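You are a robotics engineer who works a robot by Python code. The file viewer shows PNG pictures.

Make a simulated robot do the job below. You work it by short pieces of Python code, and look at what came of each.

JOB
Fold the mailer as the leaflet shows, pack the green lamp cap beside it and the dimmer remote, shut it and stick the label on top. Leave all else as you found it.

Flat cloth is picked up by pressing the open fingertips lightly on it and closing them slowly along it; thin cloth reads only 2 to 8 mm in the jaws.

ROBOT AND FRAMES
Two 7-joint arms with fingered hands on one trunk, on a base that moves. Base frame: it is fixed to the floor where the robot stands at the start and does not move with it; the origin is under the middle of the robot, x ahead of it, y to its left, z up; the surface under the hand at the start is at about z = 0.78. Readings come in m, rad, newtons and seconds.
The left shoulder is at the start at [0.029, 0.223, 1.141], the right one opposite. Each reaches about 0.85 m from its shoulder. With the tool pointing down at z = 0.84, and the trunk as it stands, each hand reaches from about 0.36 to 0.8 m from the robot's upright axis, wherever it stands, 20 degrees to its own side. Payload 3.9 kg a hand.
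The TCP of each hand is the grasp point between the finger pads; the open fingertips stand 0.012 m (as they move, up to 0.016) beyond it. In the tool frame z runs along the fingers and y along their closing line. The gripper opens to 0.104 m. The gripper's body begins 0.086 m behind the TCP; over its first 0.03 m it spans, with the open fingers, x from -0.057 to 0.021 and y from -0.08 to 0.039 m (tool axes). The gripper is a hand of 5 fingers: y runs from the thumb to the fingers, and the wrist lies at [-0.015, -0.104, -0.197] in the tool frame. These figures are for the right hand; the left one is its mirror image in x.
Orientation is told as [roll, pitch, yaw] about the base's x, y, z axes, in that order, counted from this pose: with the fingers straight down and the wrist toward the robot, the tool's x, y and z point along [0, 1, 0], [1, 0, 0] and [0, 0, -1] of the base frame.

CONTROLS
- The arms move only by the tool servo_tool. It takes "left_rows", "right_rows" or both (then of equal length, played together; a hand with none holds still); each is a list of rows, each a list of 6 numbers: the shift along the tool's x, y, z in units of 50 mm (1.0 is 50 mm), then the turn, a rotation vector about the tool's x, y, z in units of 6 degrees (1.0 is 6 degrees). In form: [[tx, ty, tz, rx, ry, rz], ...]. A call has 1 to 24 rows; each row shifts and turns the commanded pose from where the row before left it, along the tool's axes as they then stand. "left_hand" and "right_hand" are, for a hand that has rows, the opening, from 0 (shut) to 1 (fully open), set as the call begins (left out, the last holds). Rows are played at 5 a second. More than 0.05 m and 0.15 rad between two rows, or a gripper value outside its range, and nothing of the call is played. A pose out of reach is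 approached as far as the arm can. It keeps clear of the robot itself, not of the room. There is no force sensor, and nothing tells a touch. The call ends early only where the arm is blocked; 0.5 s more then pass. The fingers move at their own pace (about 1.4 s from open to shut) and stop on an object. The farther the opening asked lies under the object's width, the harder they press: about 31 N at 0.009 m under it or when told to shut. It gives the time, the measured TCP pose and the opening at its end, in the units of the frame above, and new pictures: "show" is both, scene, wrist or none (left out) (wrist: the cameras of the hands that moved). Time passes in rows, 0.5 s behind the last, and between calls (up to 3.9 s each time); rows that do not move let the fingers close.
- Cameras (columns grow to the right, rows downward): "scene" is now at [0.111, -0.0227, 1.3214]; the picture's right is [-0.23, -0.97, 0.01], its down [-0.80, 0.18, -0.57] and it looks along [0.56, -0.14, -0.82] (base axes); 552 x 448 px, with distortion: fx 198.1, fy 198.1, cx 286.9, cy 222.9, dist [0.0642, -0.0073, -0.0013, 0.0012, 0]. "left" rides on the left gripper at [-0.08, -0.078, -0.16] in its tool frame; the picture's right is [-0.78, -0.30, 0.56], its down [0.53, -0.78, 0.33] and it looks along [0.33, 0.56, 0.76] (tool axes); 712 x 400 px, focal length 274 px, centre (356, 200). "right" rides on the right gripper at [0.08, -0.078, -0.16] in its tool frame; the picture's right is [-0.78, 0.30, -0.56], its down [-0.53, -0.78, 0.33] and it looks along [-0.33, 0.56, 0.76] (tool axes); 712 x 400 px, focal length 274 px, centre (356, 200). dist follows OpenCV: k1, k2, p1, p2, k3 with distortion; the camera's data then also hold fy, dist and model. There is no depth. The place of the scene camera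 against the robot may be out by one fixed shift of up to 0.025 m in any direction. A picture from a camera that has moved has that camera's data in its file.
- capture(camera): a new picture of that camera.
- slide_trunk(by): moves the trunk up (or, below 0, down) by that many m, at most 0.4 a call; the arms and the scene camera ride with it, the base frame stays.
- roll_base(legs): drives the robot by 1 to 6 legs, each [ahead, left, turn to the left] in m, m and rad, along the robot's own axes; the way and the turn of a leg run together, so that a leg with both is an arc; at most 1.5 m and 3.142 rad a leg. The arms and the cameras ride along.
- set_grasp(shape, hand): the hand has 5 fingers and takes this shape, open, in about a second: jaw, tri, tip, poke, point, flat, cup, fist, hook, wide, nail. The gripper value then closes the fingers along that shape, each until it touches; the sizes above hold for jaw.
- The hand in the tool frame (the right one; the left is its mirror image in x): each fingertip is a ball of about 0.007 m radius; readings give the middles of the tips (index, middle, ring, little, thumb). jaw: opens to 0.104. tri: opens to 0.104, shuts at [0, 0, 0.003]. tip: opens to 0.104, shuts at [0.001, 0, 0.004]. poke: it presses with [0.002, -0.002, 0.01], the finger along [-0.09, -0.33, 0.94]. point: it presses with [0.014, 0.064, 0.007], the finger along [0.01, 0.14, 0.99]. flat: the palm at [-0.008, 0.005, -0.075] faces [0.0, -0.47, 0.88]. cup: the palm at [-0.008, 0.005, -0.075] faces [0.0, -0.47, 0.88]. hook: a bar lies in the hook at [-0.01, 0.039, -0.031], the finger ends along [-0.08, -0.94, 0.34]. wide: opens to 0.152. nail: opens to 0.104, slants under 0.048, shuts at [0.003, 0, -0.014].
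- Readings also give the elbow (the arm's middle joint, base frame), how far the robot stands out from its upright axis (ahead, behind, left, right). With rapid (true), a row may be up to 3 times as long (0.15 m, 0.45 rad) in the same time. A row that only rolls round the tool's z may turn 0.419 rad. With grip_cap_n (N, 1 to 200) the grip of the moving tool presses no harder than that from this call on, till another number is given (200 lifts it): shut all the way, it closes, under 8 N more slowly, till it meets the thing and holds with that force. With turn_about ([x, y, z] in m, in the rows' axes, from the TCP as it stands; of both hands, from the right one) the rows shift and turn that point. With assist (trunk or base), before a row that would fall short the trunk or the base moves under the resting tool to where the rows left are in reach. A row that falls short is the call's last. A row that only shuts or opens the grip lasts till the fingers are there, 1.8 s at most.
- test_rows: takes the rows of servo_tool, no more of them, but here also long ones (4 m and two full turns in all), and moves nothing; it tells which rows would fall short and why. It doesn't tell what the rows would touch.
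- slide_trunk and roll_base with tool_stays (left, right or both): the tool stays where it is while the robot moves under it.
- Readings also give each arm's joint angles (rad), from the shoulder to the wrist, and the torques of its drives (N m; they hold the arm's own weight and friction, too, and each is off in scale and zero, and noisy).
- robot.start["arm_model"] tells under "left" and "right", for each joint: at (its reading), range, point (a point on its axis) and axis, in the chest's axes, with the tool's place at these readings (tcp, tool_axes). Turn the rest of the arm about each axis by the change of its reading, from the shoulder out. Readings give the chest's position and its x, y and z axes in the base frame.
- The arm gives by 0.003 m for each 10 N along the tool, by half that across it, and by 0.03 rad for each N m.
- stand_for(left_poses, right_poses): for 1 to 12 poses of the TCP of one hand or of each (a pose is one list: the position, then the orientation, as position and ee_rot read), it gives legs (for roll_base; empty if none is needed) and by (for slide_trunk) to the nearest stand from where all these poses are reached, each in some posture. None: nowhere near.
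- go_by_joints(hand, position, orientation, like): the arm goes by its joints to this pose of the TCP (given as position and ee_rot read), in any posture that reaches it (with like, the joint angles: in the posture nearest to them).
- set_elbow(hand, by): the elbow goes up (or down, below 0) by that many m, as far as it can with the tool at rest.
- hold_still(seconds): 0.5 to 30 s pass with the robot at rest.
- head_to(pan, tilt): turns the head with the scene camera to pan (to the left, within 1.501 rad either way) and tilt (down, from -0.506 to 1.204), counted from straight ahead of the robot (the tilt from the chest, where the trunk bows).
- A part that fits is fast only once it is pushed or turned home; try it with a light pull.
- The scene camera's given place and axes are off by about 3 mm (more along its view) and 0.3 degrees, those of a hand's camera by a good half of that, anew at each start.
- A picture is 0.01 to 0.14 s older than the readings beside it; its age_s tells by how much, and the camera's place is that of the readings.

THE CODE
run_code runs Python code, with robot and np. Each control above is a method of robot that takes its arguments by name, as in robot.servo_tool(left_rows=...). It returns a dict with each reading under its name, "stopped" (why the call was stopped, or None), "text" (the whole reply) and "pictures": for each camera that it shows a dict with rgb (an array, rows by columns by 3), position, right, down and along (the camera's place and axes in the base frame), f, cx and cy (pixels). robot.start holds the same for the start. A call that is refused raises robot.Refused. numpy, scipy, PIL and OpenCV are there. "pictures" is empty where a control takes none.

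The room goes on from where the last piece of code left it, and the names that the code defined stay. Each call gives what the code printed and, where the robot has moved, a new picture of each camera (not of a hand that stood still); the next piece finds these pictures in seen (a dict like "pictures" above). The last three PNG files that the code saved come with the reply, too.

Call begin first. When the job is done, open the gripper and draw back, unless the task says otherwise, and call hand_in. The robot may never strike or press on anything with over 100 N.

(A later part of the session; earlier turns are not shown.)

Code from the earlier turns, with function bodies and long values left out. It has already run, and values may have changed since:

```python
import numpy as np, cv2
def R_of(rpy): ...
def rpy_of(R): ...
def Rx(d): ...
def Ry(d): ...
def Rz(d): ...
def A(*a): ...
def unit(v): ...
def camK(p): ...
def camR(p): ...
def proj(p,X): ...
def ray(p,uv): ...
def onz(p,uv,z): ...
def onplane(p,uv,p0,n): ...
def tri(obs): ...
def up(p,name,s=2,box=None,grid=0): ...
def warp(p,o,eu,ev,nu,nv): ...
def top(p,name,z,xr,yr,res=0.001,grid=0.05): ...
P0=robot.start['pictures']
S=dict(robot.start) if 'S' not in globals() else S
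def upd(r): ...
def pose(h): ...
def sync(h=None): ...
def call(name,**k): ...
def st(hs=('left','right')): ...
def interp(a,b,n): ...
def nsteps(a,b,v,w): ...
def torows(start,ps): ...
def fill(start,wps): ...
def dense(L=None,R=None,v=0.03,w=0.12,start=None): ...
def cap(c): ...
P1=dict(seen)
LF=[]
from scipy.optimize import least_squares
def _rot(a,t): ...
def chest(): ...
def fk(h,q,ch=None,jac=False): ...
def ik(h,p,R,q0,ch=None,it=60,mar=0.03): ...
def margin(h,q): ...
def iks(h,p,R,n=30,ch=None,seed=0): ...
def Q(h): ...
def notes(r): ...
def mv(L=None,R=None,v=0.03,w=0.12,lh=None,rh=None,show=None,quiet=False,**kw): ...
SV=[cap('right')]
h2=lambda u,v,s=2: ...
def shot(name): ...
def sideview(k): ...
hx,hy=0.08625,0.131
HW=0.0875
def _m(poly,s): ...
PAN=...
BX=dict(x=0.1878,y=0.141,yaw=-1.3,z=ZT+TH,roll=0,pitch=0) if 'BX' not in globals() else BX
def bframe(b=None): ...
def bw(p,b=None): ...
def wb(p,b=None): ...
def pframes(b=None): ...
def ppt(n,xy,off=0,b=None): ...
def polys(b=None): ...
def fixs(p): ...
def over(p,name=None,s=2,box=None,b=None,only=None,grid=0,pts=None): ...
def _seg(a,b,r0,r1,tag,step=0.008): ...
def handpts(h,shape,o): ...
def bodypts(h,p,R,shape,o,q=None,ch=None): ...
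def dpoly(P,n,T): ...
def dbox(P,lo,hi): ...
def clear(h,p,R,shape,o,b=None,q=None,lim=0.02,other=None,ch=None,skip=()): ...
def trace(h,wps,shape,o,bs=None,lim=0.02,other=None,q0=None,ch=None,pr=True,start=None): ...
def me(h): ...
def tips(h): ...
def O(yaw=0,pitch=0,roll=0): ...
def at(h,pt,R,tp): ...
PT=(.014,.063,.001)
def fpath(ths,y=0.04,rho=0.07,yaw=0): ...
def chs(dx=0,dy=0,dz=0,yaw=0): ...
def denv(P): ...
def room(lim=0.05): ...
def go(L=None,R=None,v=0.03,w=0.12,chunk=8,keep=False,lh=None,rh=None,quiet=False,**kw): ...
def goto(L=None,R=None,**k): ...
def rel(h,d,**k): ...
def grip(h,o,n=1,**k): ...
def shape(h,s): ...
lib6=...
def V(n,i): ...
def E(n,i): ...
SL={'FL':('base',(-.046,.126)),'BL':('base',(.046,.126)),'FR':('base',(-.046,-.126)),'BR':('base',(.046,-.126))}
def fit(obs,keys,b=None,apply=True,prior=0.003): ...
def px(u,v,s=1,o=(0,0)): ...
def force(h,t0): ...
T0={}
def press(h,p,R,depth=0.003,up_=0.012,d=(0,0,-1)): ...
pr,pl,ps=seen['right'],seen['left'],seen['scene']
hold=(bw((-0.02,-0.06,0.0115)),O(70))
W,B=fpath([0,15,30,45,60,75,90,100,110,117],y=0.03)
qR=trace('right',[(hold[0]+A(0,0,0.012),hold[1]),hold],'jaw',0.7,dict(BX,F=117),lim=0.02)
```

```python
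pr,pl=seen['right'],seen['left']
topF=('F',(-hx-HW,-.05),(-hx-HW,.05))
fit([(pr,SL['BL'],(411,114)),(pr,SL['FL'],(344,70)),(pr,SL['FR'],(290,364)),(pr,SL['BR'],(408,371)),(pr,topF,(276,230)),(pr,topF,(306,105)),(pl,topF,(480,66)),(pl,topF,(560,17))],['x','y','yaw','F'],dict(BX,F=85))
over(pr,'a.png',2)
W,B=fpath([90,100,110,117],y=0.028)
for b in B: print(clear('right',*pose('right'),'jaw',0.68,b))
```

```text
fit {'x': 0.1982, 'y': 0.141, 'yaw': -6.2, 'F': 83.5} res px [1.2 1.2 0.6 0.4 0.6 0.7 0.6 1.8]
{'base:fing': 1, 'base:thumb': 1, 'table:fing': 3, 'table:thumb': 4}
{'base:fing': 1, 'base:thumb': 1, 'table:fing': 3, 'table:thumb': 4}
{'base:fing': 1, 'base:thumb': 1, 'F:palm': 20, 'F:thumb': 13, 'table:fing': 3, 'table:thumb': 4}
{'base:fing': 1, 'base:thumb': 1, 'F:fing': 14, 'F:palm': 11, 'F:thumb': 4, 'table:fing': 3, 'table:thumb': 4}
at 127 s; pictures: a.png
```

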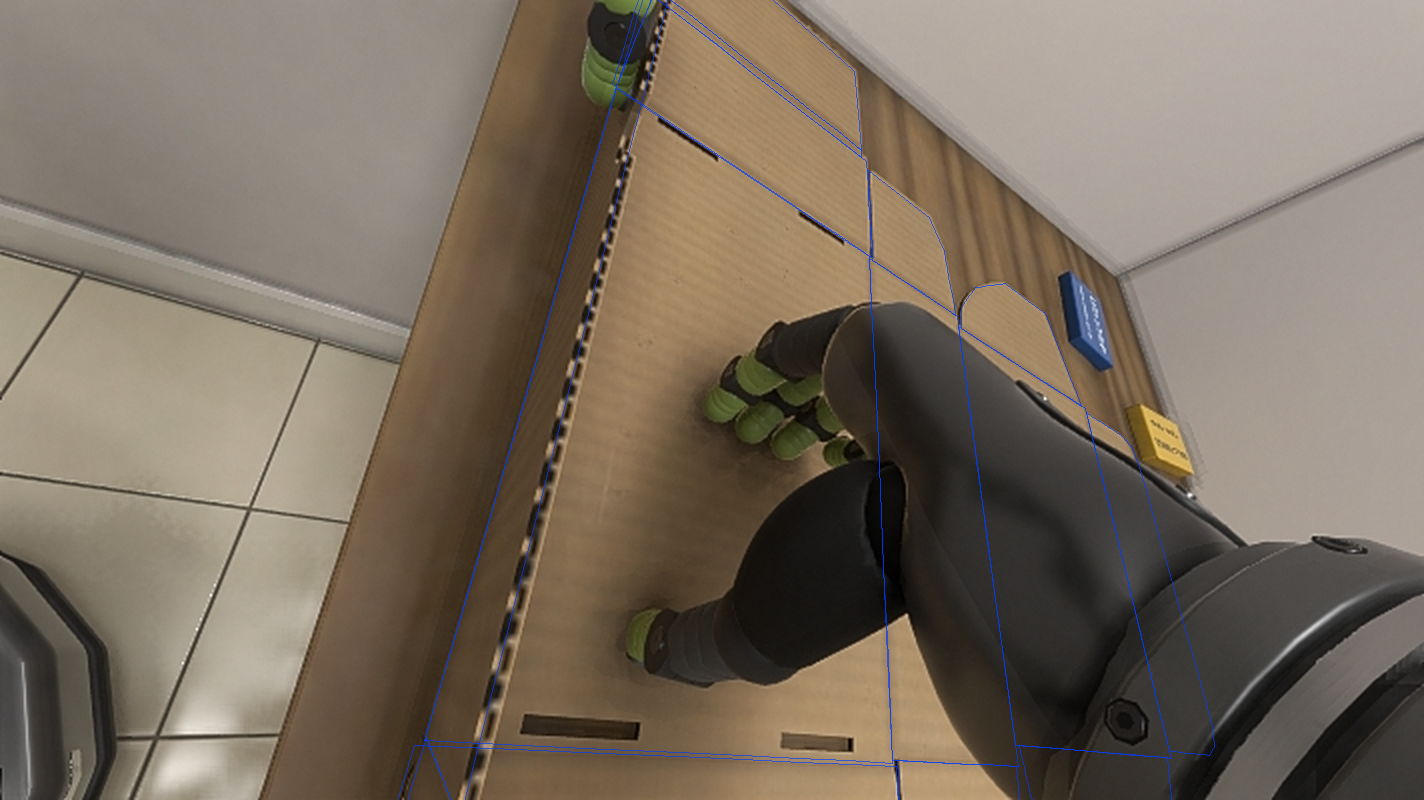

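```python
def fpath(ths,y=0.04,rho=0.07,yaw=0):
    W=[];B=[]
    for th in ths:
        b=dict(BX,F=th); pt=ppt('F',(-hx-rho,y),-0.009,b)
        W.append(at('left',pt,O(yaw,np.interp(th,[0,30,90,130],[48,38,15,8])),PT)); B.append(dict(BX,F=max(th,0)))
    return W,B
Wb,Bb=fpath([55],y=0.03,rho=0.066,yaw=-10); W,B=fpath([55,75,90,100,110,117],y=0.0,rho=0.066,yaw=-25)
trace('left',Wb+W,'point',0,Bb+B,other=me('right'),lim=0.04)
```

```text
0 [0.018 0.209 0.803] e 0.000 m 0.25 [-0.7  0.7  0.1  2.1  0.3 -0.2  0.3] {'F:fing': 0, 'F:curl': 27, 'F:thumb': 27}
1 [0.023 0.192 0.803] e 0.000 m 0.48 [-0.6  1.  -0.1  2.   0.4 -0.   0.3] {'F:fing': 0, 'F:palm': 32, 'F:curl': 10, 'F:thumb': 26, 'wallL:upper': 36, 'wallL:fore': 31}
2 [0.039 0.191 0.823] e 0.000 m 0.44 [-0.5  1.1 -0.2  2.1  0.5 -0.3  0.4] {'F:fing': -1, 'F:palm': 38, 'F:curl': 15, 'F:thumb': 31, 'wallL:upper': 16, 'wallL:fore': 11}
3 [0.054 0.19  0.834] e 0.000 m 0.43 [-0.3  1.2 -0.3  2.1  0.6 -0.4  0.4] {'F:fing': 0, 'F:curl': 19, 'F:thumb': 34, 'wallL:upper': 6, 'wallL:fore': 1}
4 [0.065 0.189 0.836] e 0.000 m 0.45 [-0.2  1.2 -0.4  2.1  0.7 -0.5  0.4] {'F:fing': 0, 'F:curl': 23, 'F:thumb': 37, 'wallL:upper': 6, 'wallL:fore': 1}
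5 [0.076 0.188 0.837] e 0.000 m 0.48 [-0.1  1.2 -0.4  2.   0.7 -0.5  0.3] {'F:fing': -1, 'F:curl': 26, 'F:thumb': 39, 'wallL:upper': 9, 'wallL:fore': 4, 'other:fing': 38}
6 [0.084 0.187 0.836] e 0.000 m 0.50 [ 0.   1.2 -0.5  2.   0.8 -0.6  0.3] {'F:fing': 0, 'F:curl': 29, 'F:thumb': 39, 'wallL:upper': 11, 'wallL:fore': 6, 'other:fing': 31}
at 127 s; pictures: none, as the robot has not moved
```

```python
Wb,Bb=fpath([55],y=0.03,rho=0.066,yaw=0); W,B=fpath([55,75,90,100,110,117],y=-0.02,rho=0.066,yaw=-8)
trace('left',Wb+W,'point',0,Bb+B,other=me('right'),lim=0.04)
go(L=Wb+W[:1],v=0.015)
rel('right',(0,0,-0.002),keep=True)
go(L=W[1:],v=0.008,w=0.08,keep=False,chunk=24); print(tips('left')[0], pose('right')[0],force('right',T0['right']))
pa=cap('right'); pb=cap('left')
go(L=[W[3],W[2],W[1],W[0]],v=0.012,keep=True,chunk=24)
pc=cap('right')
up(np.vstack([pa['rgb'],pc['rgb']]),'a.png',1.5)
```

```text
0 [0.015 0.199 0.803] e 0.000 m 0.24 [-0.6  0.4  0.1  2.1 -0.  -0.4  0.5] {'F:fing': 0, 'F:curl': 34, 'F:thumb': 26}
1 [0.012 0.157 0.803] e 0.000 m 0.36 [-0.6  0.5 -0.   2.2 -0.  -0.3  0.4] {'F:fing': 0, 'F:curl': 30, 'F:thumb': 27}
2 [0.028 0.155 0.823] e 0.000 m 0.28 [-0.5  0.6 -0.1  2.2  0.1 -0.6  0.5] {'F:fing': -1, 'F:curl': 35, 'F:thumb': 32}
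3 [0.043 0.154 0.834] e 0.000 m 0.26 [-0.4  0.7 -0.1  2.2  0.2 -0.9  0.5] {'F:fing': -1, 'F:curl': 38, 'F:thumb': 35}
4 [0.054 0.153 0.836] e 0.000 m 0.28 [-0.3  0.7 -0.1  2.2  0.3 -0.9  0.5] {'F:fing': -1, 'F:thumb': 38}
5 [0.065 0.151 0.837] e 0.000 m 0.31 [-0.2  0.7 -0.2  2.2  0.3 -1.   0.5] {'F:fing': 0, 'F:thumb': 39, 'other:fing': 33}
6 [0.072 0.151 0.836] e 0.000 m 0.34 [-0.2  0.7 -0.2  2.2  0.3 -1.   0.5] {'F:fing': 0, 'other:fing': 27}
left at [0.0143 0.1565 0.8013] err [ 2.4 -0.5 -1.5] [ 0.2 -0.2  0.2] w 0.0 elb [-0.46  0.27  0.98] 
right at [0.1718 0.088  0.7952] err [1.5 3.5 7.7] [ 0.4 -0.5  0.1] w 0.0712 elb [-0.02 -0.25  1.07] 
left at [0.0711 0.1498 0.8369] err [-1.4 -0.8  1.3] [-0.1 -0.2 -0.3] w 0.0 elb [-0.33  0.32  0.97] 
[0.1299 0.1267 0.8502] [0.1714 0.0886 0.7937] [ 0.9726 -2.7897 14.5759]
left at [0.0117 0.1575 0.8026] err [-0.2  0.5 -0.2] [-0.1  0.2 -0.3] w 0.0 elb [-0.46  0.28  0.98]
at 134 s; pictures: scene, left, a.png
```

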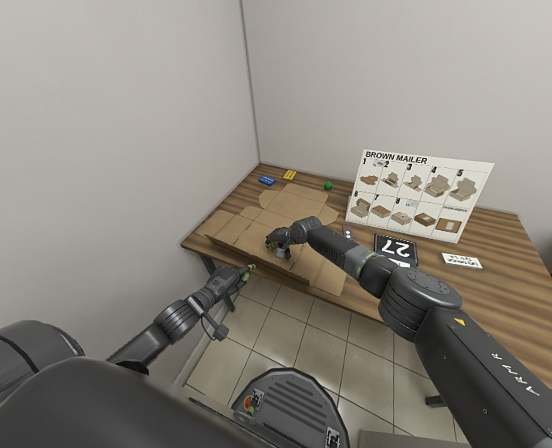

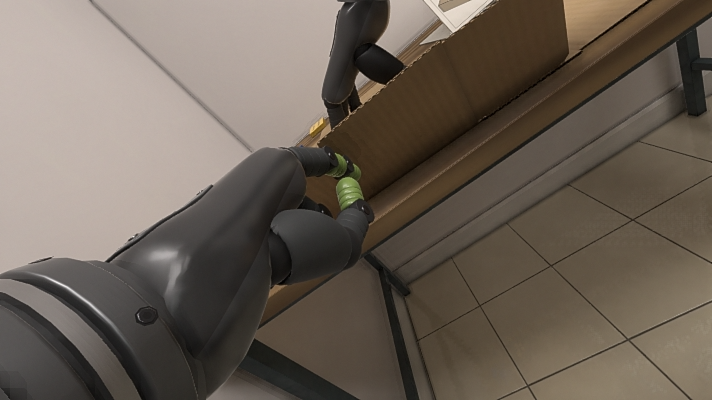

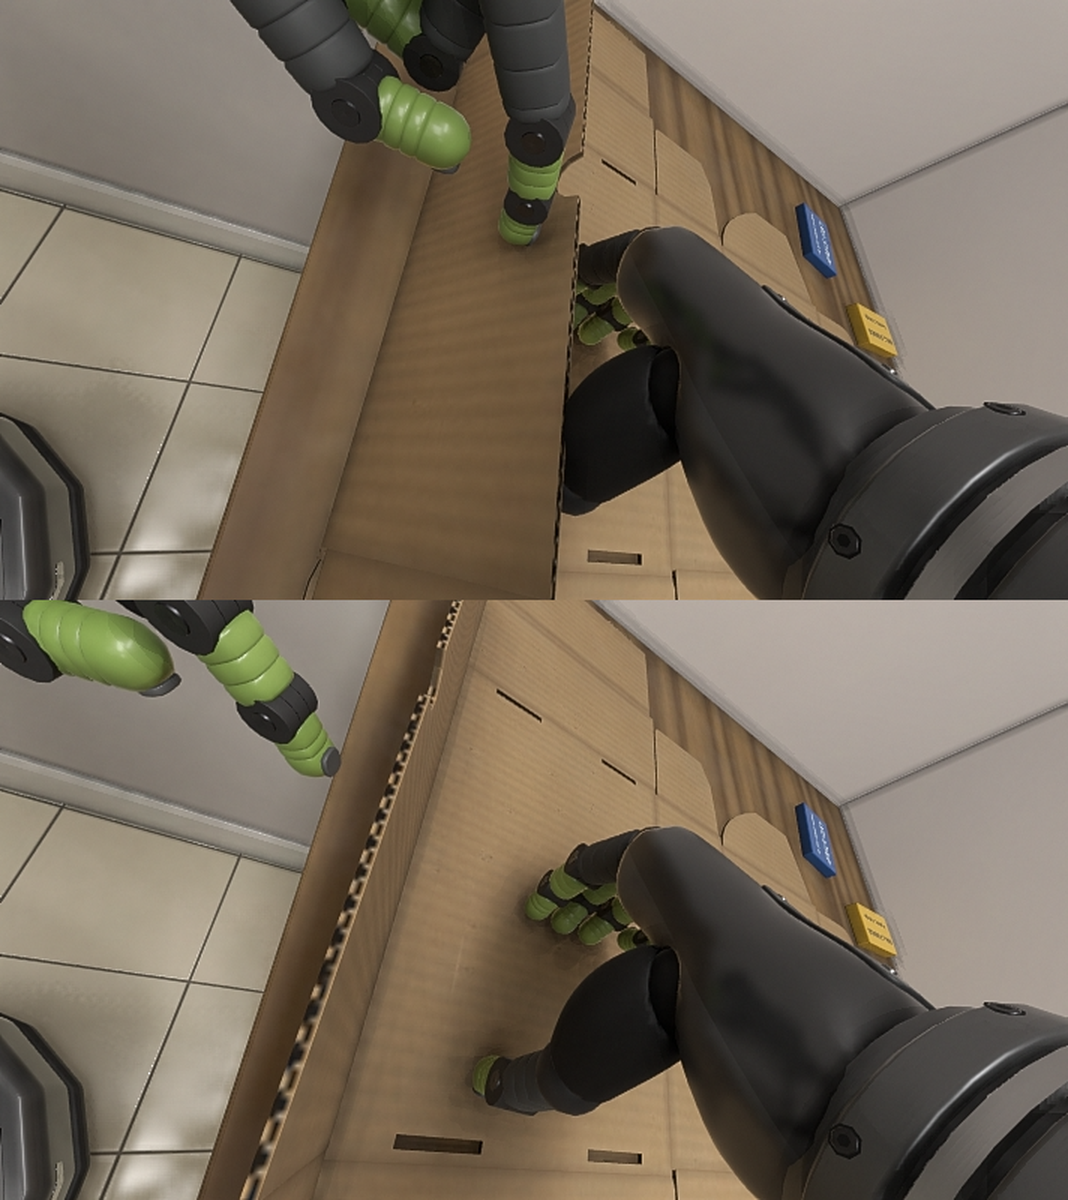

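```python
q_=lambda u,v:px(u,v-600,1.5)
fit([(pc,SL['BL'],q_(619,772)),(pc,SL['FL'],q_(519,705)),(pc,SL['FR'],q_(438,1144)),(pc,SL['BR'],q_(615,1157)),(pc,topF,q_(327,965)),(pc,topF,q_(400,752))],['x','y','yaw','F'],dict(BX,F=70))
fit([(pa,topF,px(568,400,1.5)),(pa,topF,px(587,100,1.5))],['F'],dict(BX,F=110),apply=False);
```

```text
fit {'x': 0.1998, 'y': 0.143, 'yaw': -6.2, 'F': 73.0} res px [1.  1.4 0.3 0.4 0.5 0.7]
fit {'F': 114.9} res px [0.  0.1]
at 134 s; pictures: none, as the robot has not moved
```

```python
rel('right',(0,0,0.02),keep=True,v=0.01,quiet=True)
hold=(bw((0.035,-0.05,0.0115)),O(55))
qR=trace('right',[(hold[0]+A(0,0,0.012),hold[1]),hold],'jaw',0.5,dict(BX,F=142),lim=0.02)
W,B=fpath([65,90,110,125,135,141],y=-0.02,rho=0.066,yaw=-5)
trace('left',W,'point',0,B,other=bodypts('right',*hold,'jaw',0.5,qR),lim=0.04)
grip('right',0.5,2)
press('right',*hold,depth=0.006)
pd=cap('right'); over(pd,'a.png',1.5)
```

```text
0 [0.229 0.09  0.806] e 0.000 m 0.05 [ 1.1 -0.4 -1.5  0.4  1.3 -0.7 -0.2] {'base:fing': 12, 'base:thumb': 13, 'F:fing': 3, 'F:thumb': -10, 'table:fing': 15, 'table:thumb': 16, 'B:fing': 19}
1 [0.229 0.09  0.794] e 0.002 m 0.03 [ 1.1 -0.4 -1.6  0.4  1.4 -0.6 -0.3] {'base:fing': 0, 'base:thumb': 1, 'B:fing': 9, 'table:fing': 3, 'table:thumb': 4}
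0 [0.02  0.155 0.814] e 0.000 m 0.30 [-0.6  0.5 -0.   2.2 -0.  -0.5  0.4] {'F:fing': -1, 'F:curl': 34, 'F:thumb': 29}
1 [0.043 0.153 0.834] e 0.000 m 0.26 [-0.4  0.6 -0.1  2.3  0.2 -0.9  0.5] {'F:fing': 0, 'F:thumb': 35}
2 [0.065 0.15  0.837] e 0.000 m 0.28 [-0.2  0.6 -0.1  2.2  0.2 -1.   0.4] {'F:fing': 0, 'F:thumb': 39}
3 [0.081 0.149 0.833] e 0.000 m 0.36 [-0.1  0.6 -0.2  2.2  0.3 -1.1  0.4] {'F:fing': 0}
4 [0.091 0.147 0.828] e 0.000 m 0.40 [-0.1  0.6 -0.2  2.1  0.3 -1.1  0.4] {'F:fing': 0, 'F:thumb': 40}
5 [0.096 0.147 0.824] e 0.000 m 0.43 [-0.1  0.6 -0.2  2.1  0.3 -1.1  0.4] {'F:fing': 0, 'F:thumb': 39}
NOTE ["right hand out of reach, approached as far as the arm can: row 3 (row 3: the arm would meet the robot's body; short by 0.004 m and 0.0 rad)"]
right p [0.2274 0.0902 0.7957] rpy [ 0.   0.1 55.1] w 0.0513 jaw q [ 1.12 -0.39 -1.43  0.32  1.33 -0.64 -0.33] elb [-0.04  -0.19   1.093]
t 139.6 base [-0.3181, -0.1044, -0.002] chest [-0.3436, -0.1083, 1.2241]
Traceback (most recent call last):
  File "code33", line 8, in <module>
    press('right',*hold,depth=0.006)
    ~~~~~^^^^^^^^^^^^^^^^^^^^^^^^^^^
RuntimeError: move cut short at row 8 of 4
at 140 s; pictures: scene, right
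```

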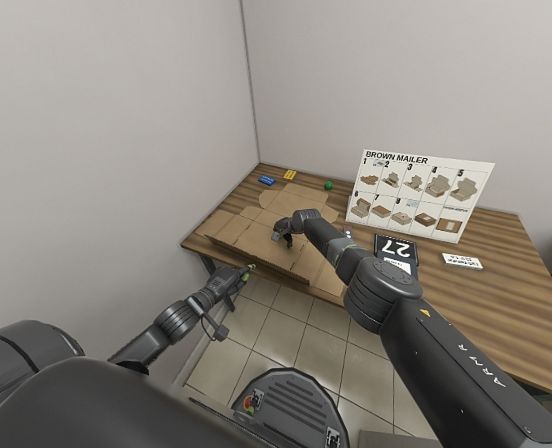

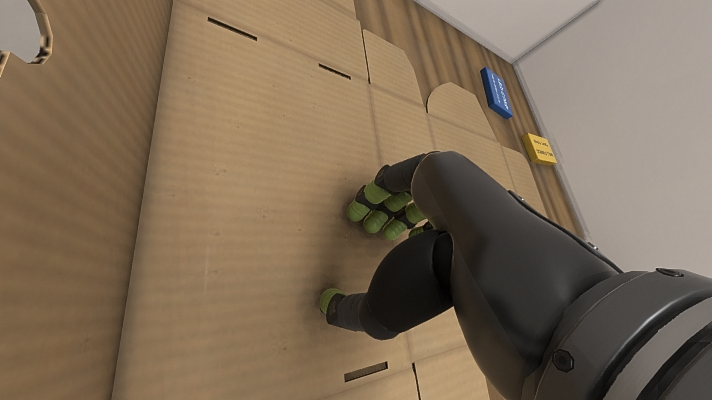

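```python
rel('right',(0,0,0.03),v=0.01)
r=call('roll_base',legs=[[0.04,-0.003,0.21]],tool_stays='both'); sync(); st(); print(notes(r),room(0.2),S['stands out'])
call('head_to',pan=0.2,tilt=0.85)
qR=trace('right',[(hold[0]+A(0,0,0.012),hold[1]),hold],'jaw',0.5,dict(BX,F=73),lim=0.02)
trace('left',W,'point',0,B,other=bodypts('right',*hold,'jaw',0.5,qR),lim=0.04)
```

```text
right at [0.2298 0.0888 0.8281] err [ 2.4 -1.4  2.4] [-0.1 -0.   0.1] w 0.0513 elb [-0.02 -0.22  1.11] 
left p [0.013  0.1581 0.8034] rpy [  0.2 -28.6  -8. ] w 0.0 point q [-0.49  0.62 -0.22  2.14  0.04 -0.35  0.39] elb [-0.462  0.269  0.976]
right p [0.2295 0.09   0.8276] rpy [-0.2 -0.1 55.2] w 0.0513 jaw q [ 1.21  0.13 -1.63  1.17  0.95 -0.74  0.51] elb [ 0.088 -0.284  1.1  ]
t 142.8 base [-0.2745, -0.1095, 0.211] chest [-0.3018, -0.1148, 1.2213]
[] {'left:wallL': 148, 'right:cab': 188} [0.607, 0.345, 0.486, 0.311]
0 [0.229 0.09  0.806] e 0.000 m 0.52 [ 1.2  0.1 -1.6  1.1  0.9 -0.7  0.5] {'base:fing': 12, 'base:thumb': 13, 'B:fing': 19, 'table:fing': 15, 'table:thumb': 16}
1 [0.229 0.09  0.794] e 0.000 m 0.51 [ 1.2  0.1 -1.6  1.1  0.9 -0.7  0.5] {'base:fing': 0, 'base:thumb': 1, 'B:fing': 9, 'table:fing': 3, 'table:thumb': 4}
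0 [0.02  0.155 0.814] e 0.000 m 0.31 [-0.4  0.6 -0.2  2.2  0.  -0.5  0.4] {'F:fing': -1, 'F:curl': 34, 'F:thumb': 29}
1 [0.043 0.153 0.834] e 0.000 m 0.27 [-0.2  0.6 -0.3  2.2  0.2 -0.9  0.4] {'F:fing': 0, 'F:thumb': 35}
2 [0.065 0.15  0.837] e 0.000 m 0.29 [-0.1  0.6 -0.4  2.2  0.3 -1.   0.4] {'F:fing': 0, 'F:thumb': 39}
3 [0.081 0.149 0.833] e 0.000 m 0.38 [ 0.   0.6 -0.4  2.1  0.3 -1.1  0.4] {'F:fing': 0}
4 [0.091 0.147 0.828] e 0.000 m 0.42 [ 0.1  0.6 -0.4  2.1  0.3 -1.1  0.4] {'F:fing': 0, 'F:thumb': 40}
5 [0.096 0.147 0.824] e 0.000 m 0.45 [ 0.1  0.5 -0.4  2.1  0.3 -1.1  0.3] {'F:fing': 0, 'F:thumb': 39}
at 144 s; pictures: scene, right
```

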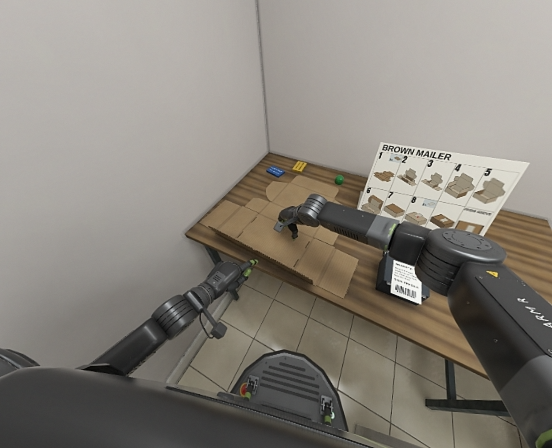

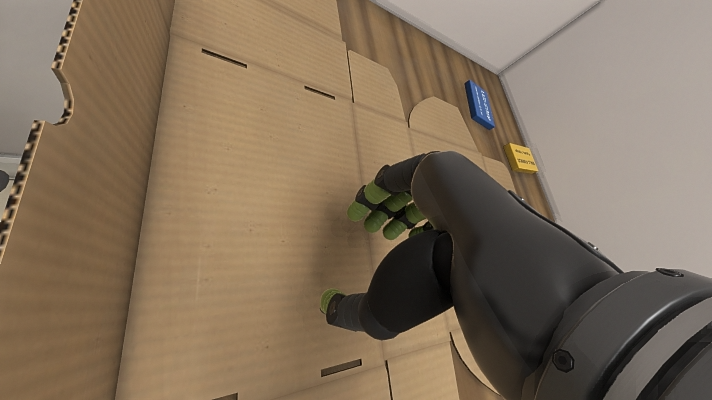

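```python
pr=seen['right']
fit([(pr,SL['BL'],(320,92)),(pr,SL['FL'],(224,58)),(pr,SL['BR'],(341,368)),(pr,topF,(12,205)),(pr,topF,(68,20))],['x','y','yaw','F'])
W,B=fpath([65,90,110,125,135,141],y=-0.02,rho=0.066,yaw=-5)
press('right',*hold,depth=0.006)
go(L=W[:1],v=0.015)
go(L=W[1:],v=0.008,w=0.08,keep=True,chunk=24); print(tips('left')[0], pose('right')[0],force('right',T0['right']))
call('hold_still',seconds=1.0)
pa=cap('right')
go(L=W[-2::-1],v=0.012,keep=True,chunk=24)
pc=cap('right')
up(np.vstack([pa['rgb'],pc['rgb']]),'a.png',1.5)
```

```text
fit {'x': 0.1998, 'y': 0.1425, 'yaw': -6.4, 'F': 73.4} res px [1.5 1.2 1.5 0.6 0.9]
right at [0.2293 0.0917 0.7935] err [0.1 2.2 5. ] [ 0.1 -0.2  0.2] w 0.0519 elb [ 0.08 -0.27  1.08] 
right pressing at [0.2293 0.0917 0.7935] tips z [0.7891 0.7904 0.7924 0.807  0.79  ] F [-2.2 -3.8 15.3]
left at [0.0179 0.1539 0.8164] err [-1.9 -1.3  2.7] [0.  0.  0.2] w 0.0 elb [-0.45  0.26  0.96] 
left at [0.0943 0.1454 0.826 ] err [-1.8 -1.1  2.2] [-0.4 -0.2 -0. ] w 0.0 elb [-0.31  0.28  0.94] 
[0.1562 0.1278 0.836 ] [0.2287 0.091  0.7954] [ 1.4213 -0.6219 12.3948]
left at [0.017  0.1547 0.8145] err [-2.8 -0.5  0.8] [-0.2  0.2  0.1] w 0.0 elb [-0.45  0.26  0.97]
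at 154 s; pictures: scene, right, left, a.png
```

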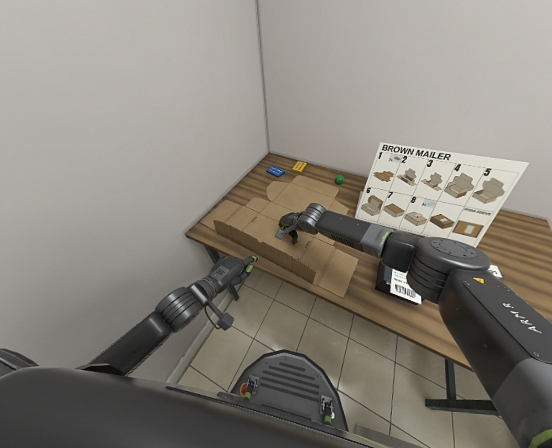

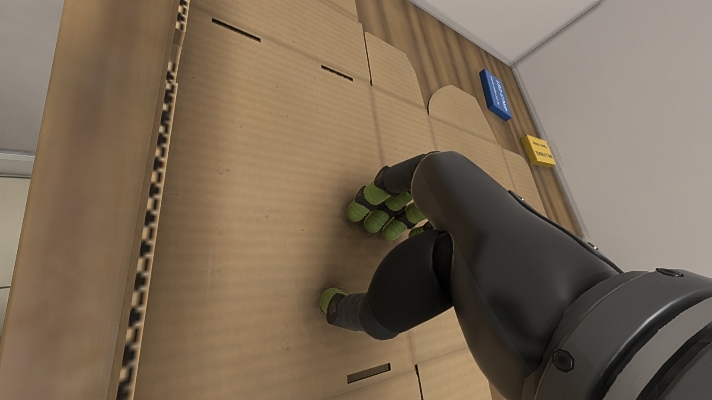

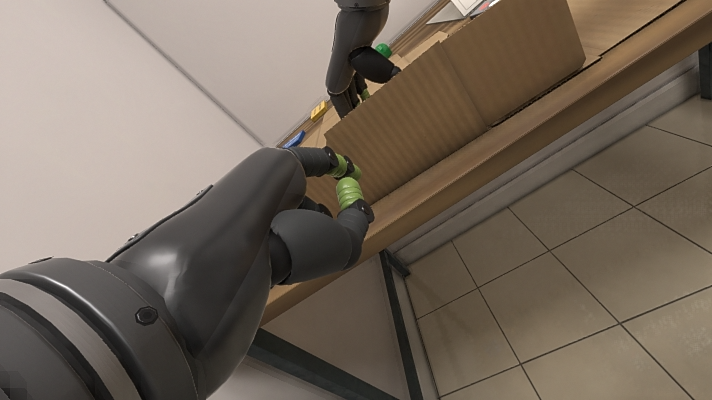

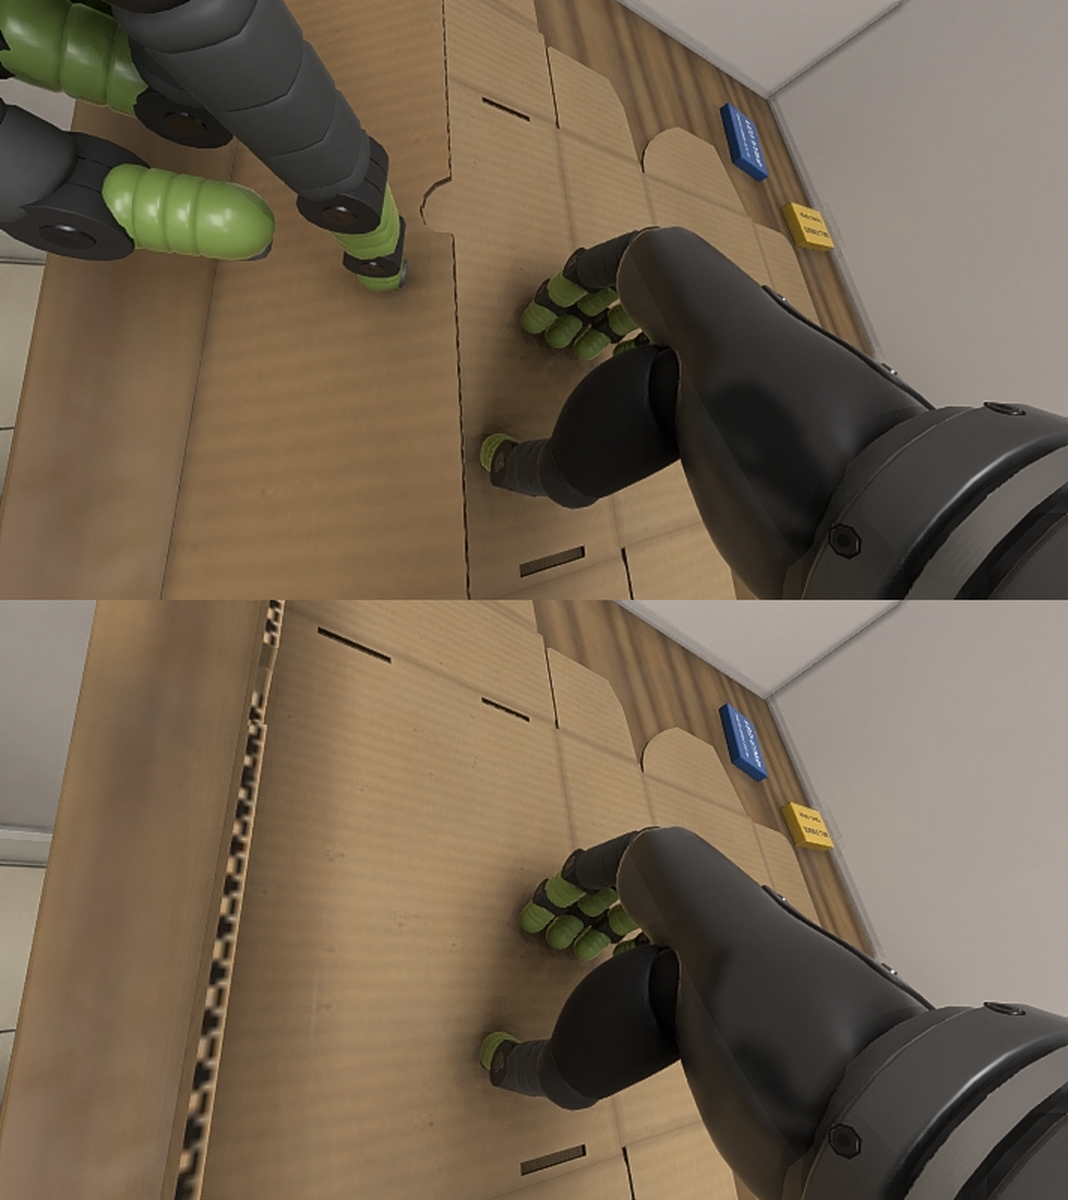

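```python
fit([(pc,SL['BL'],q_(505,710)),(pc,SL['FL'],q_(354,645)),(pc,SL['BR'],q_(553,1160)),(pc,topF,q_(205,1075)),(pc,topF,q_(243,820))],['x','y','yaw','F'],dict(BX,F=90))
fit([(pa,topF,px(464,480,1.5)),(pa,topF,px(448,100,1.5))],['F'],dict(BX,F=135),apply=False)
call('hold_still',seconds=10); pe=cap('right'); over(pe,'a.png',1.5)
```

```text
fit {'x': 0.2024, 'y': 0.1436, 'yaw': -6.8, 'F': 96.1} res px [0.8 1.2 1.  0.3 0.3]
fit {'F': 136.1} res px [0.1 0.2]
at 164 s; pictures: scene, a.png
```

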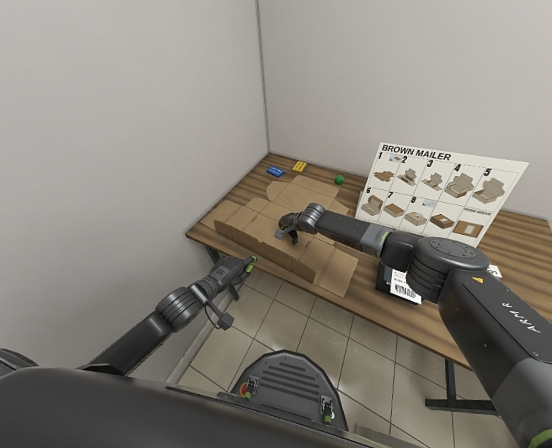

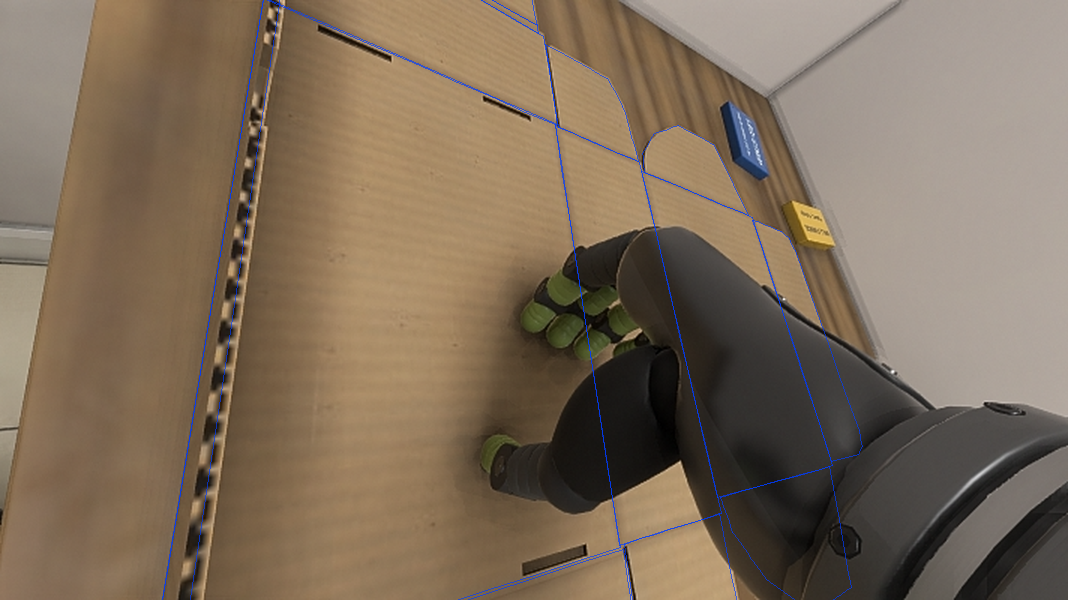

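```python
k=1.3
print('block FL',tri([(P1['right'],(311,160)),(LF[0],px(136,361,k))]))
print('block FR',tri([(P1['right'],(380,207)),(LF[0],px(304,428,k))]))
lab1=tri([(P1['right'],(320,181)),(LF[0],px(133,416,k))]); lab2=tri([(P1['right'],(365,210)),(LF[0],px(256,459,k))]); print(lab1,lab2)
print('label near',onz(P1['right'],[(281,260),(338,290)],lab1[0][2]))
print('remote red',tri([(P1['left'],(549,63)),(SV[0],px(660,270,2)),(P0['right'],(155,225))]))
print('remote white',tri([(P1['left'],(590,78)),(SV[0],px(652,314,2)),(P0['right'],(136,266))]))
print('cap',tri([(P0['left'],(445,146)),(P0['right'],(186,24)),(pe,(0,0))][:2]))
up(P1['right'],'a.png',5,(240,110,420,310),grid=20)
```

```text
block FL (array([ 0.2656, -0.2445,  0.8468]), [0.0007, 0.0007])
block FR (array([ 0.2646, -0.3642,  0.8523]), [0.0025, 0.0025])
(array([ 0.2378, -0.2655,  0.8577]), [0.0001, 0.0001]) (array([ 0.2385, -0.3412,  0.8595]), [0.0003, 0.0003])
label near [[ 0.1227 -0.2661  0.8577]
 [ 0.123  -0.3431  0.8577]]
remote red (array([ 0.3932, -0.1386,  0.7901]), [0.0005, 0.0007, 0.0002])
remote white (array([ 0.3494, -0.1495,  0.7899]), [0.0009, 0.001, 0.0001])
cap (array([0.6584, 0.0006, 0.7961]), [0.0002, 0.0002])
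at 164 s; pictures: a.png
```

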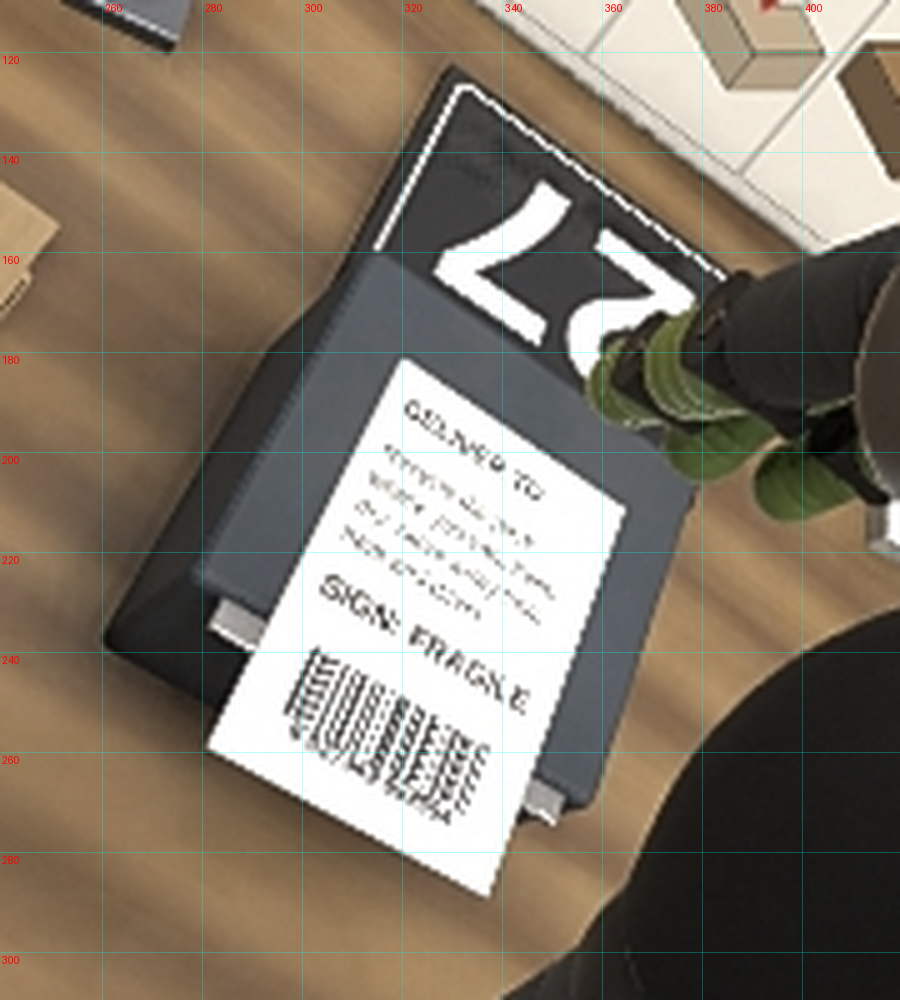

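```python
_denv1=denv if '_denv1' not in globals() else _denv1
OBJ={'remote':((.33,-.172,.78),(.415,-.118,.791)),'plate':((.295,-.41,.78),(.41,-.25,.787)),'cap':((.635,-.022,.78),(.68,.022,.815)),'boxes':((.57,.2,.78),(.74,.39,.80))}
def denv(P):
    d=_denv1(P); d['block']=dbox(P,(.122,-.372,.78),(.268,-.24,.859))
    for k,(lo,hi) in OBJ.items(): d[k]=dbox(P,lo,hi)
    return d
rel('right',(0,0,0.12),keep=True,v=0.02,quiet=True)
go(R=[(A(0.24,-0.12,0.95),O(60,10))])
shape('right','flat')
rel('left',(-0.02,0,0.1),quiet=True)
shape('left','jaw'); grip('left',0.4,4)
g=(ppt('F',(-hx-0.066,0.032),-0.001),O(BX['yaw'],0))
trace('left',[(g[0]+A(0,0,0.06),g[1]),g],'jaw',0.4,lim=0.03,other=me('right'))
goto(L=[(g[0]+A(0,0,0.05),g[1])],chunk=5)
over(cap('left'),'a.png',1.5,pts=[g[0]])
```

```text
right at [ 0.2414 -0.1201  0.9517] err [ 1.4 -0.1  1.7] [ 0.1 -0.1 -0.2] w 0.0521 elb [ 0.05 -0.51  1.17] 
NOTE ['left hand out of reach, approached as far as the arm can: row 4 (row 4: joint 4 at its end (1 is at the shoulder); short by 0.005 m and 0.0 rad)']
left p [-0.0006  0.1546  0.9077] rpy [ -0.2 -24.3  -4.8] w 0.0 point q [-0.47  0.71 -0.12  2.51  0.15 -0.8   0.47] elb [-0.452  0.299  0.993]
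t 171.0 base [-0.2746, -0.1094, 0.211] chest [-0.3035, -0.1151, 1.2219]
Traceback (most recent call last):
  File "code38", line 11, in <module>
    rel('left',(-0.02,0,0.1),quiet=True)
    ~~~^^^^^^^^^^^^^^^^^^^^^^^^^^^^^^^^^
RuntimeError: move cut short at row 8 of 4
at 171 s; pictures: scene, right, left
```

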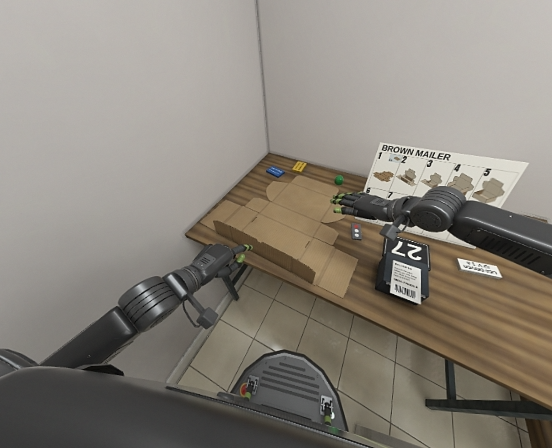

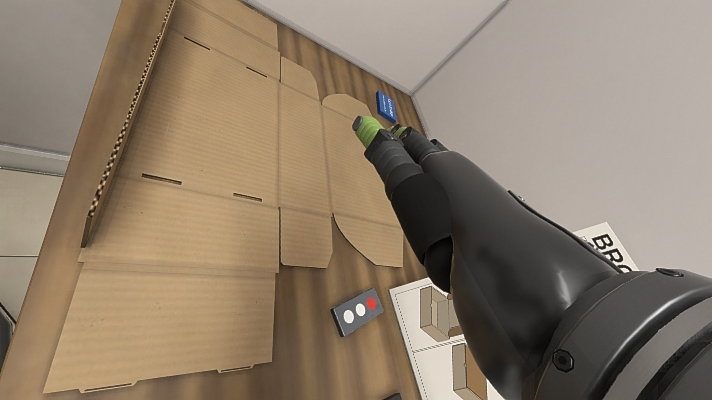

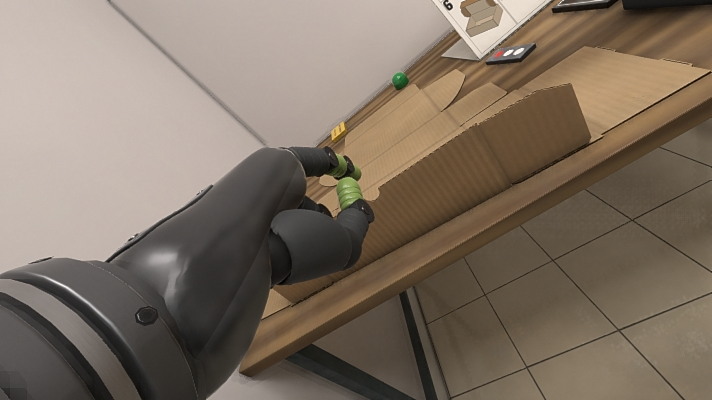

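```python
shape('left','jaw'); grip('left',0.4,4)
g=(ppt('F',(-hx-0.066,0.032),-0.001),O(BX['yaw']+10,8))
def carry(g,b0,b1):
    t0,R0_=bframe(b0); t1,R1=bframe(b1); return (t1+R1@R0_.T@(g[0]-t0),R1@R0_.T@g[1])
b1=dict(BX,x=0.15,y=0.128,yaw=0)
g1=carry(g,BX,b1); g2=(g1[0]+A(0,0,0.07),Rx(-8)@Ry(3)@g1[1])
print(g[0],g1[0])
trace('left',[(A(0.06,0.16,0.93),O(0,15)),(g[0]+A(0,0,0.06),g[1]),g,(g[0]+A(0,0,0.015),g[1]),(g1[0]+A(0,0,0.015),g1[1]),g2],'jaw',0.4,lim=0.05,other=me('right'))
```

```text
[0.1265 0.1849 0.8487] [0.0698 0.16   0.8487]
0 [0.06 0.16 0.93] e 0.004 m 0.03 [ 0.   0.6 -0.3  2.4  0.3 -1.3  0.5] {}
1 [0.127 0.185 0.909] e 0.000 m 0.17 [ 0.3  0.6 -0.4  2.1  0.4 -1.4  0.4] {'F:fing': 37, 'F:thumb': 35}
2 [0.127 0.185 0.849] e 0.000 m 0.43 [ 0.2  0.5 -0.4  2.   0.3 -1.2  0.4] {'F:fing': 8, 'F:thumb': 18, 'eFL:fing': 46, 'F:palm': 39}
3 [0.127 0.185 0.864] e 0.000 m 0.47 [ 0.2  0.6 -0.4  2.   0.3 -1.2  0.4] {'F:fing': 12, 'F:thumb': 20, 'eFL:fing': 48}
4 [0.07  0.16  0.864] e 0.000 m 0.27 [ 0.   0.5 -0.4  2.2  0.1 -1.3  0.6] {'F:fing': -8, 'F:thumb': 33}
5 [0.07  0.16  0.919] e 0.000 m 0.21 [ 0.2  0.5 -0.3  2.3  0.4 -1.5  0.6] {'F:fing': 21}
at 174 s; pictures: scene, left
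```

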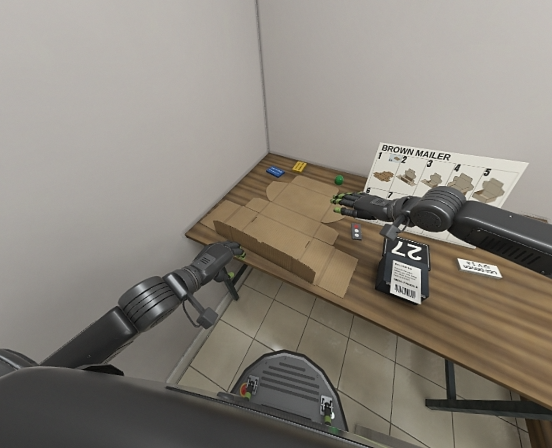

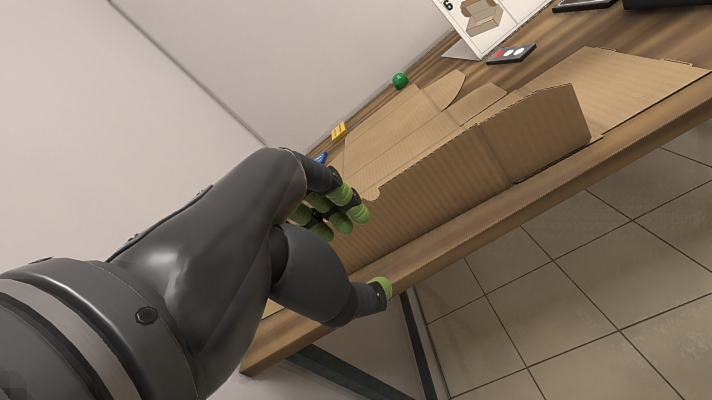

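```python
g=(ppt('F',(-hx-0.064,0.032),-0.001),O(BX['yaw'],0))
g1=carry(g,BX,b1); g2=(g1[0]+A(0,0,0.07),Rx(-8)@Ry(3)@g1[1])
wp=[(A(0.06,0.16,0.915),O(-4,15)),(g[0]+A(0,0,0.06),g[1]),g]
trace('left',wp+[(g1[0]+A(0,0,0.015),g1[1]),g2],'jaw',0.4,lim=0.05,other=me('right'))
goto(L=wp,chunk=4,v=0.02)
r=grip('left',0,3,grip_cap_n=12); print(S['left_width'],S['left_fingertips'],pose('left')[0])
over(cap('right'),'a.png',1.5)
```

```text
0 [0.06  0.16  0.915] e 0.000 m 0.03 [ 0.   0.7 -0.3  2.4  0.3 -1.2  0.5] {}
1 [0.126 0.185 0.907] e 0.000 m 0.22 [ 0.4  0.6 -0.4  2.   0.6 -1.4  0.3] {'F:fing': 30, 'F:thumb': 38}
2 [0.126 0.185 0.847] e 0.000 m 0.52 [ 0.3  0.6 -0.5  1.9  0.5 -1.3  0.3] {'F:fing': 18, 'F:thumb': 20, 'F:palm': 39}
3 [0.07  0.16  0.862] e 0.000 m 0.33 [ 0.2  0.6 -0.4  2.2  0.4 -1.4  0.5] {'F:fing': -8, 'F:palm': 39, 'F:thumb': 33}
4 [0.07  0.16  0.917] e 0.000 m 0.31 [ 0.3  0.6 -0.3  2.2  0.7 -1.5  0.5] {'F:fing': 19}
left at [0.1262 0.1833 0.8472] err [-0.1 -1.6  0.5] [ 0.1  0.2 -0.2] w 0.0408 elb [-0.25  0.31  0.97] 
0.0001 [[-0.0063, 0.0049, 0.0041], [0.0106, 0.005, 0.0044], [0.0286, 0.004, -0.0004], [0.0421, 0.0024, -0.0117], [-0.0006, -0.008, 0.0037]] [0.1265 0.1856 0.8476]
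at 181 s; pictures: scene, left, a.png
```

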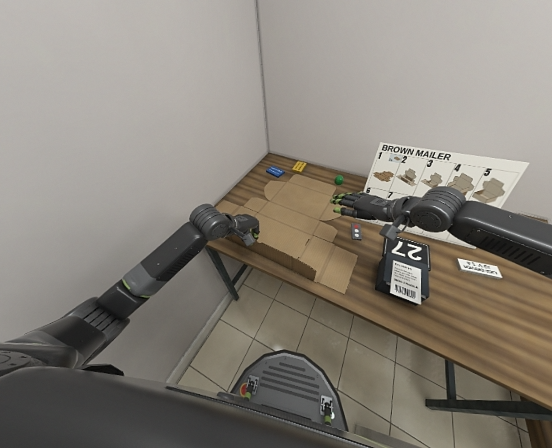

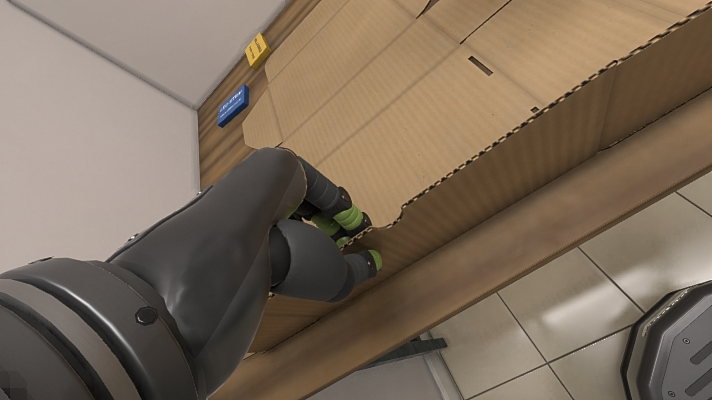

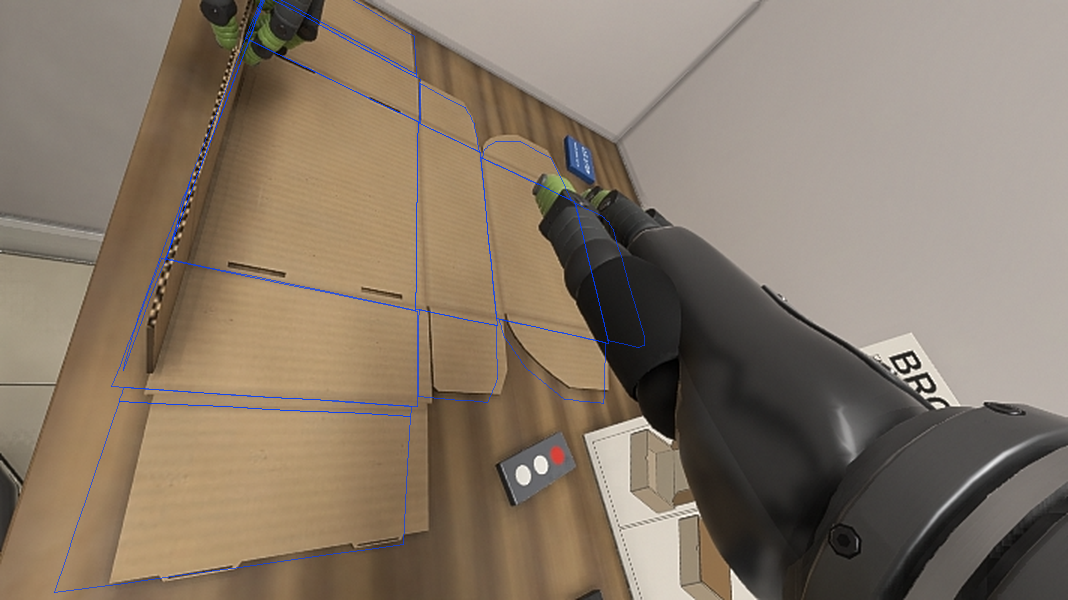

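```python
pr=cap('right'); k=1.5
fit([(pr,SL['FR'],px(257,269,k)),(pr,SL['BR'],px(382,293,k)),(pr,SL['BL'],px(385,104,k)),(pr,V('iR',1),px(110,583,k)),(pr,V('iR',2),px(429,530,k)),(pr,topF,px(195,180,k))],['x','y','yaw','F'])
g=pose('left'); b0=dict(BX)
b1=dict(BX,x=0.15,y=0.128,yaw=0)
g1=carry(g,BX,b1); g2=(g1[0]+A(0,0,0.07),Rx(-8)@Ry(3)@g1[1])
go(L=[(g[0]+A(-0.005,0,0.008),g[1]),(g1[0]+A(0,0,0.008),g1[1])],v=0.01,w=0.03,chunk=12)
pr1=cap('right')
go(L=[g2],v=0.01,w=0.03,chunk=12,keep=True)
over(pr1,'a.png',1.5,b=b1)
```

```text
fit {'x': 0.2078, 'y': 0.1464, 'yaw': -4.4, 'F': 90.5} res px [0.3 0.5 0.9 0.3 0.8 0. ]
left at [0.0644 0.159  0.8554] err [-1.5 -1.8 -0.2] [ 0.  -0.3  0.1] w 0.0001 elb [-0.3   0.31  0.96] 
left at [0.0657 0.1633 0.9168] err [-0.2  2.5 -0.8] [-0.  -0.2 -0.1] w 0.0001 elb [-0.27  0.32  0.98]
at 185 s; pictures: scene, left, a.png
```

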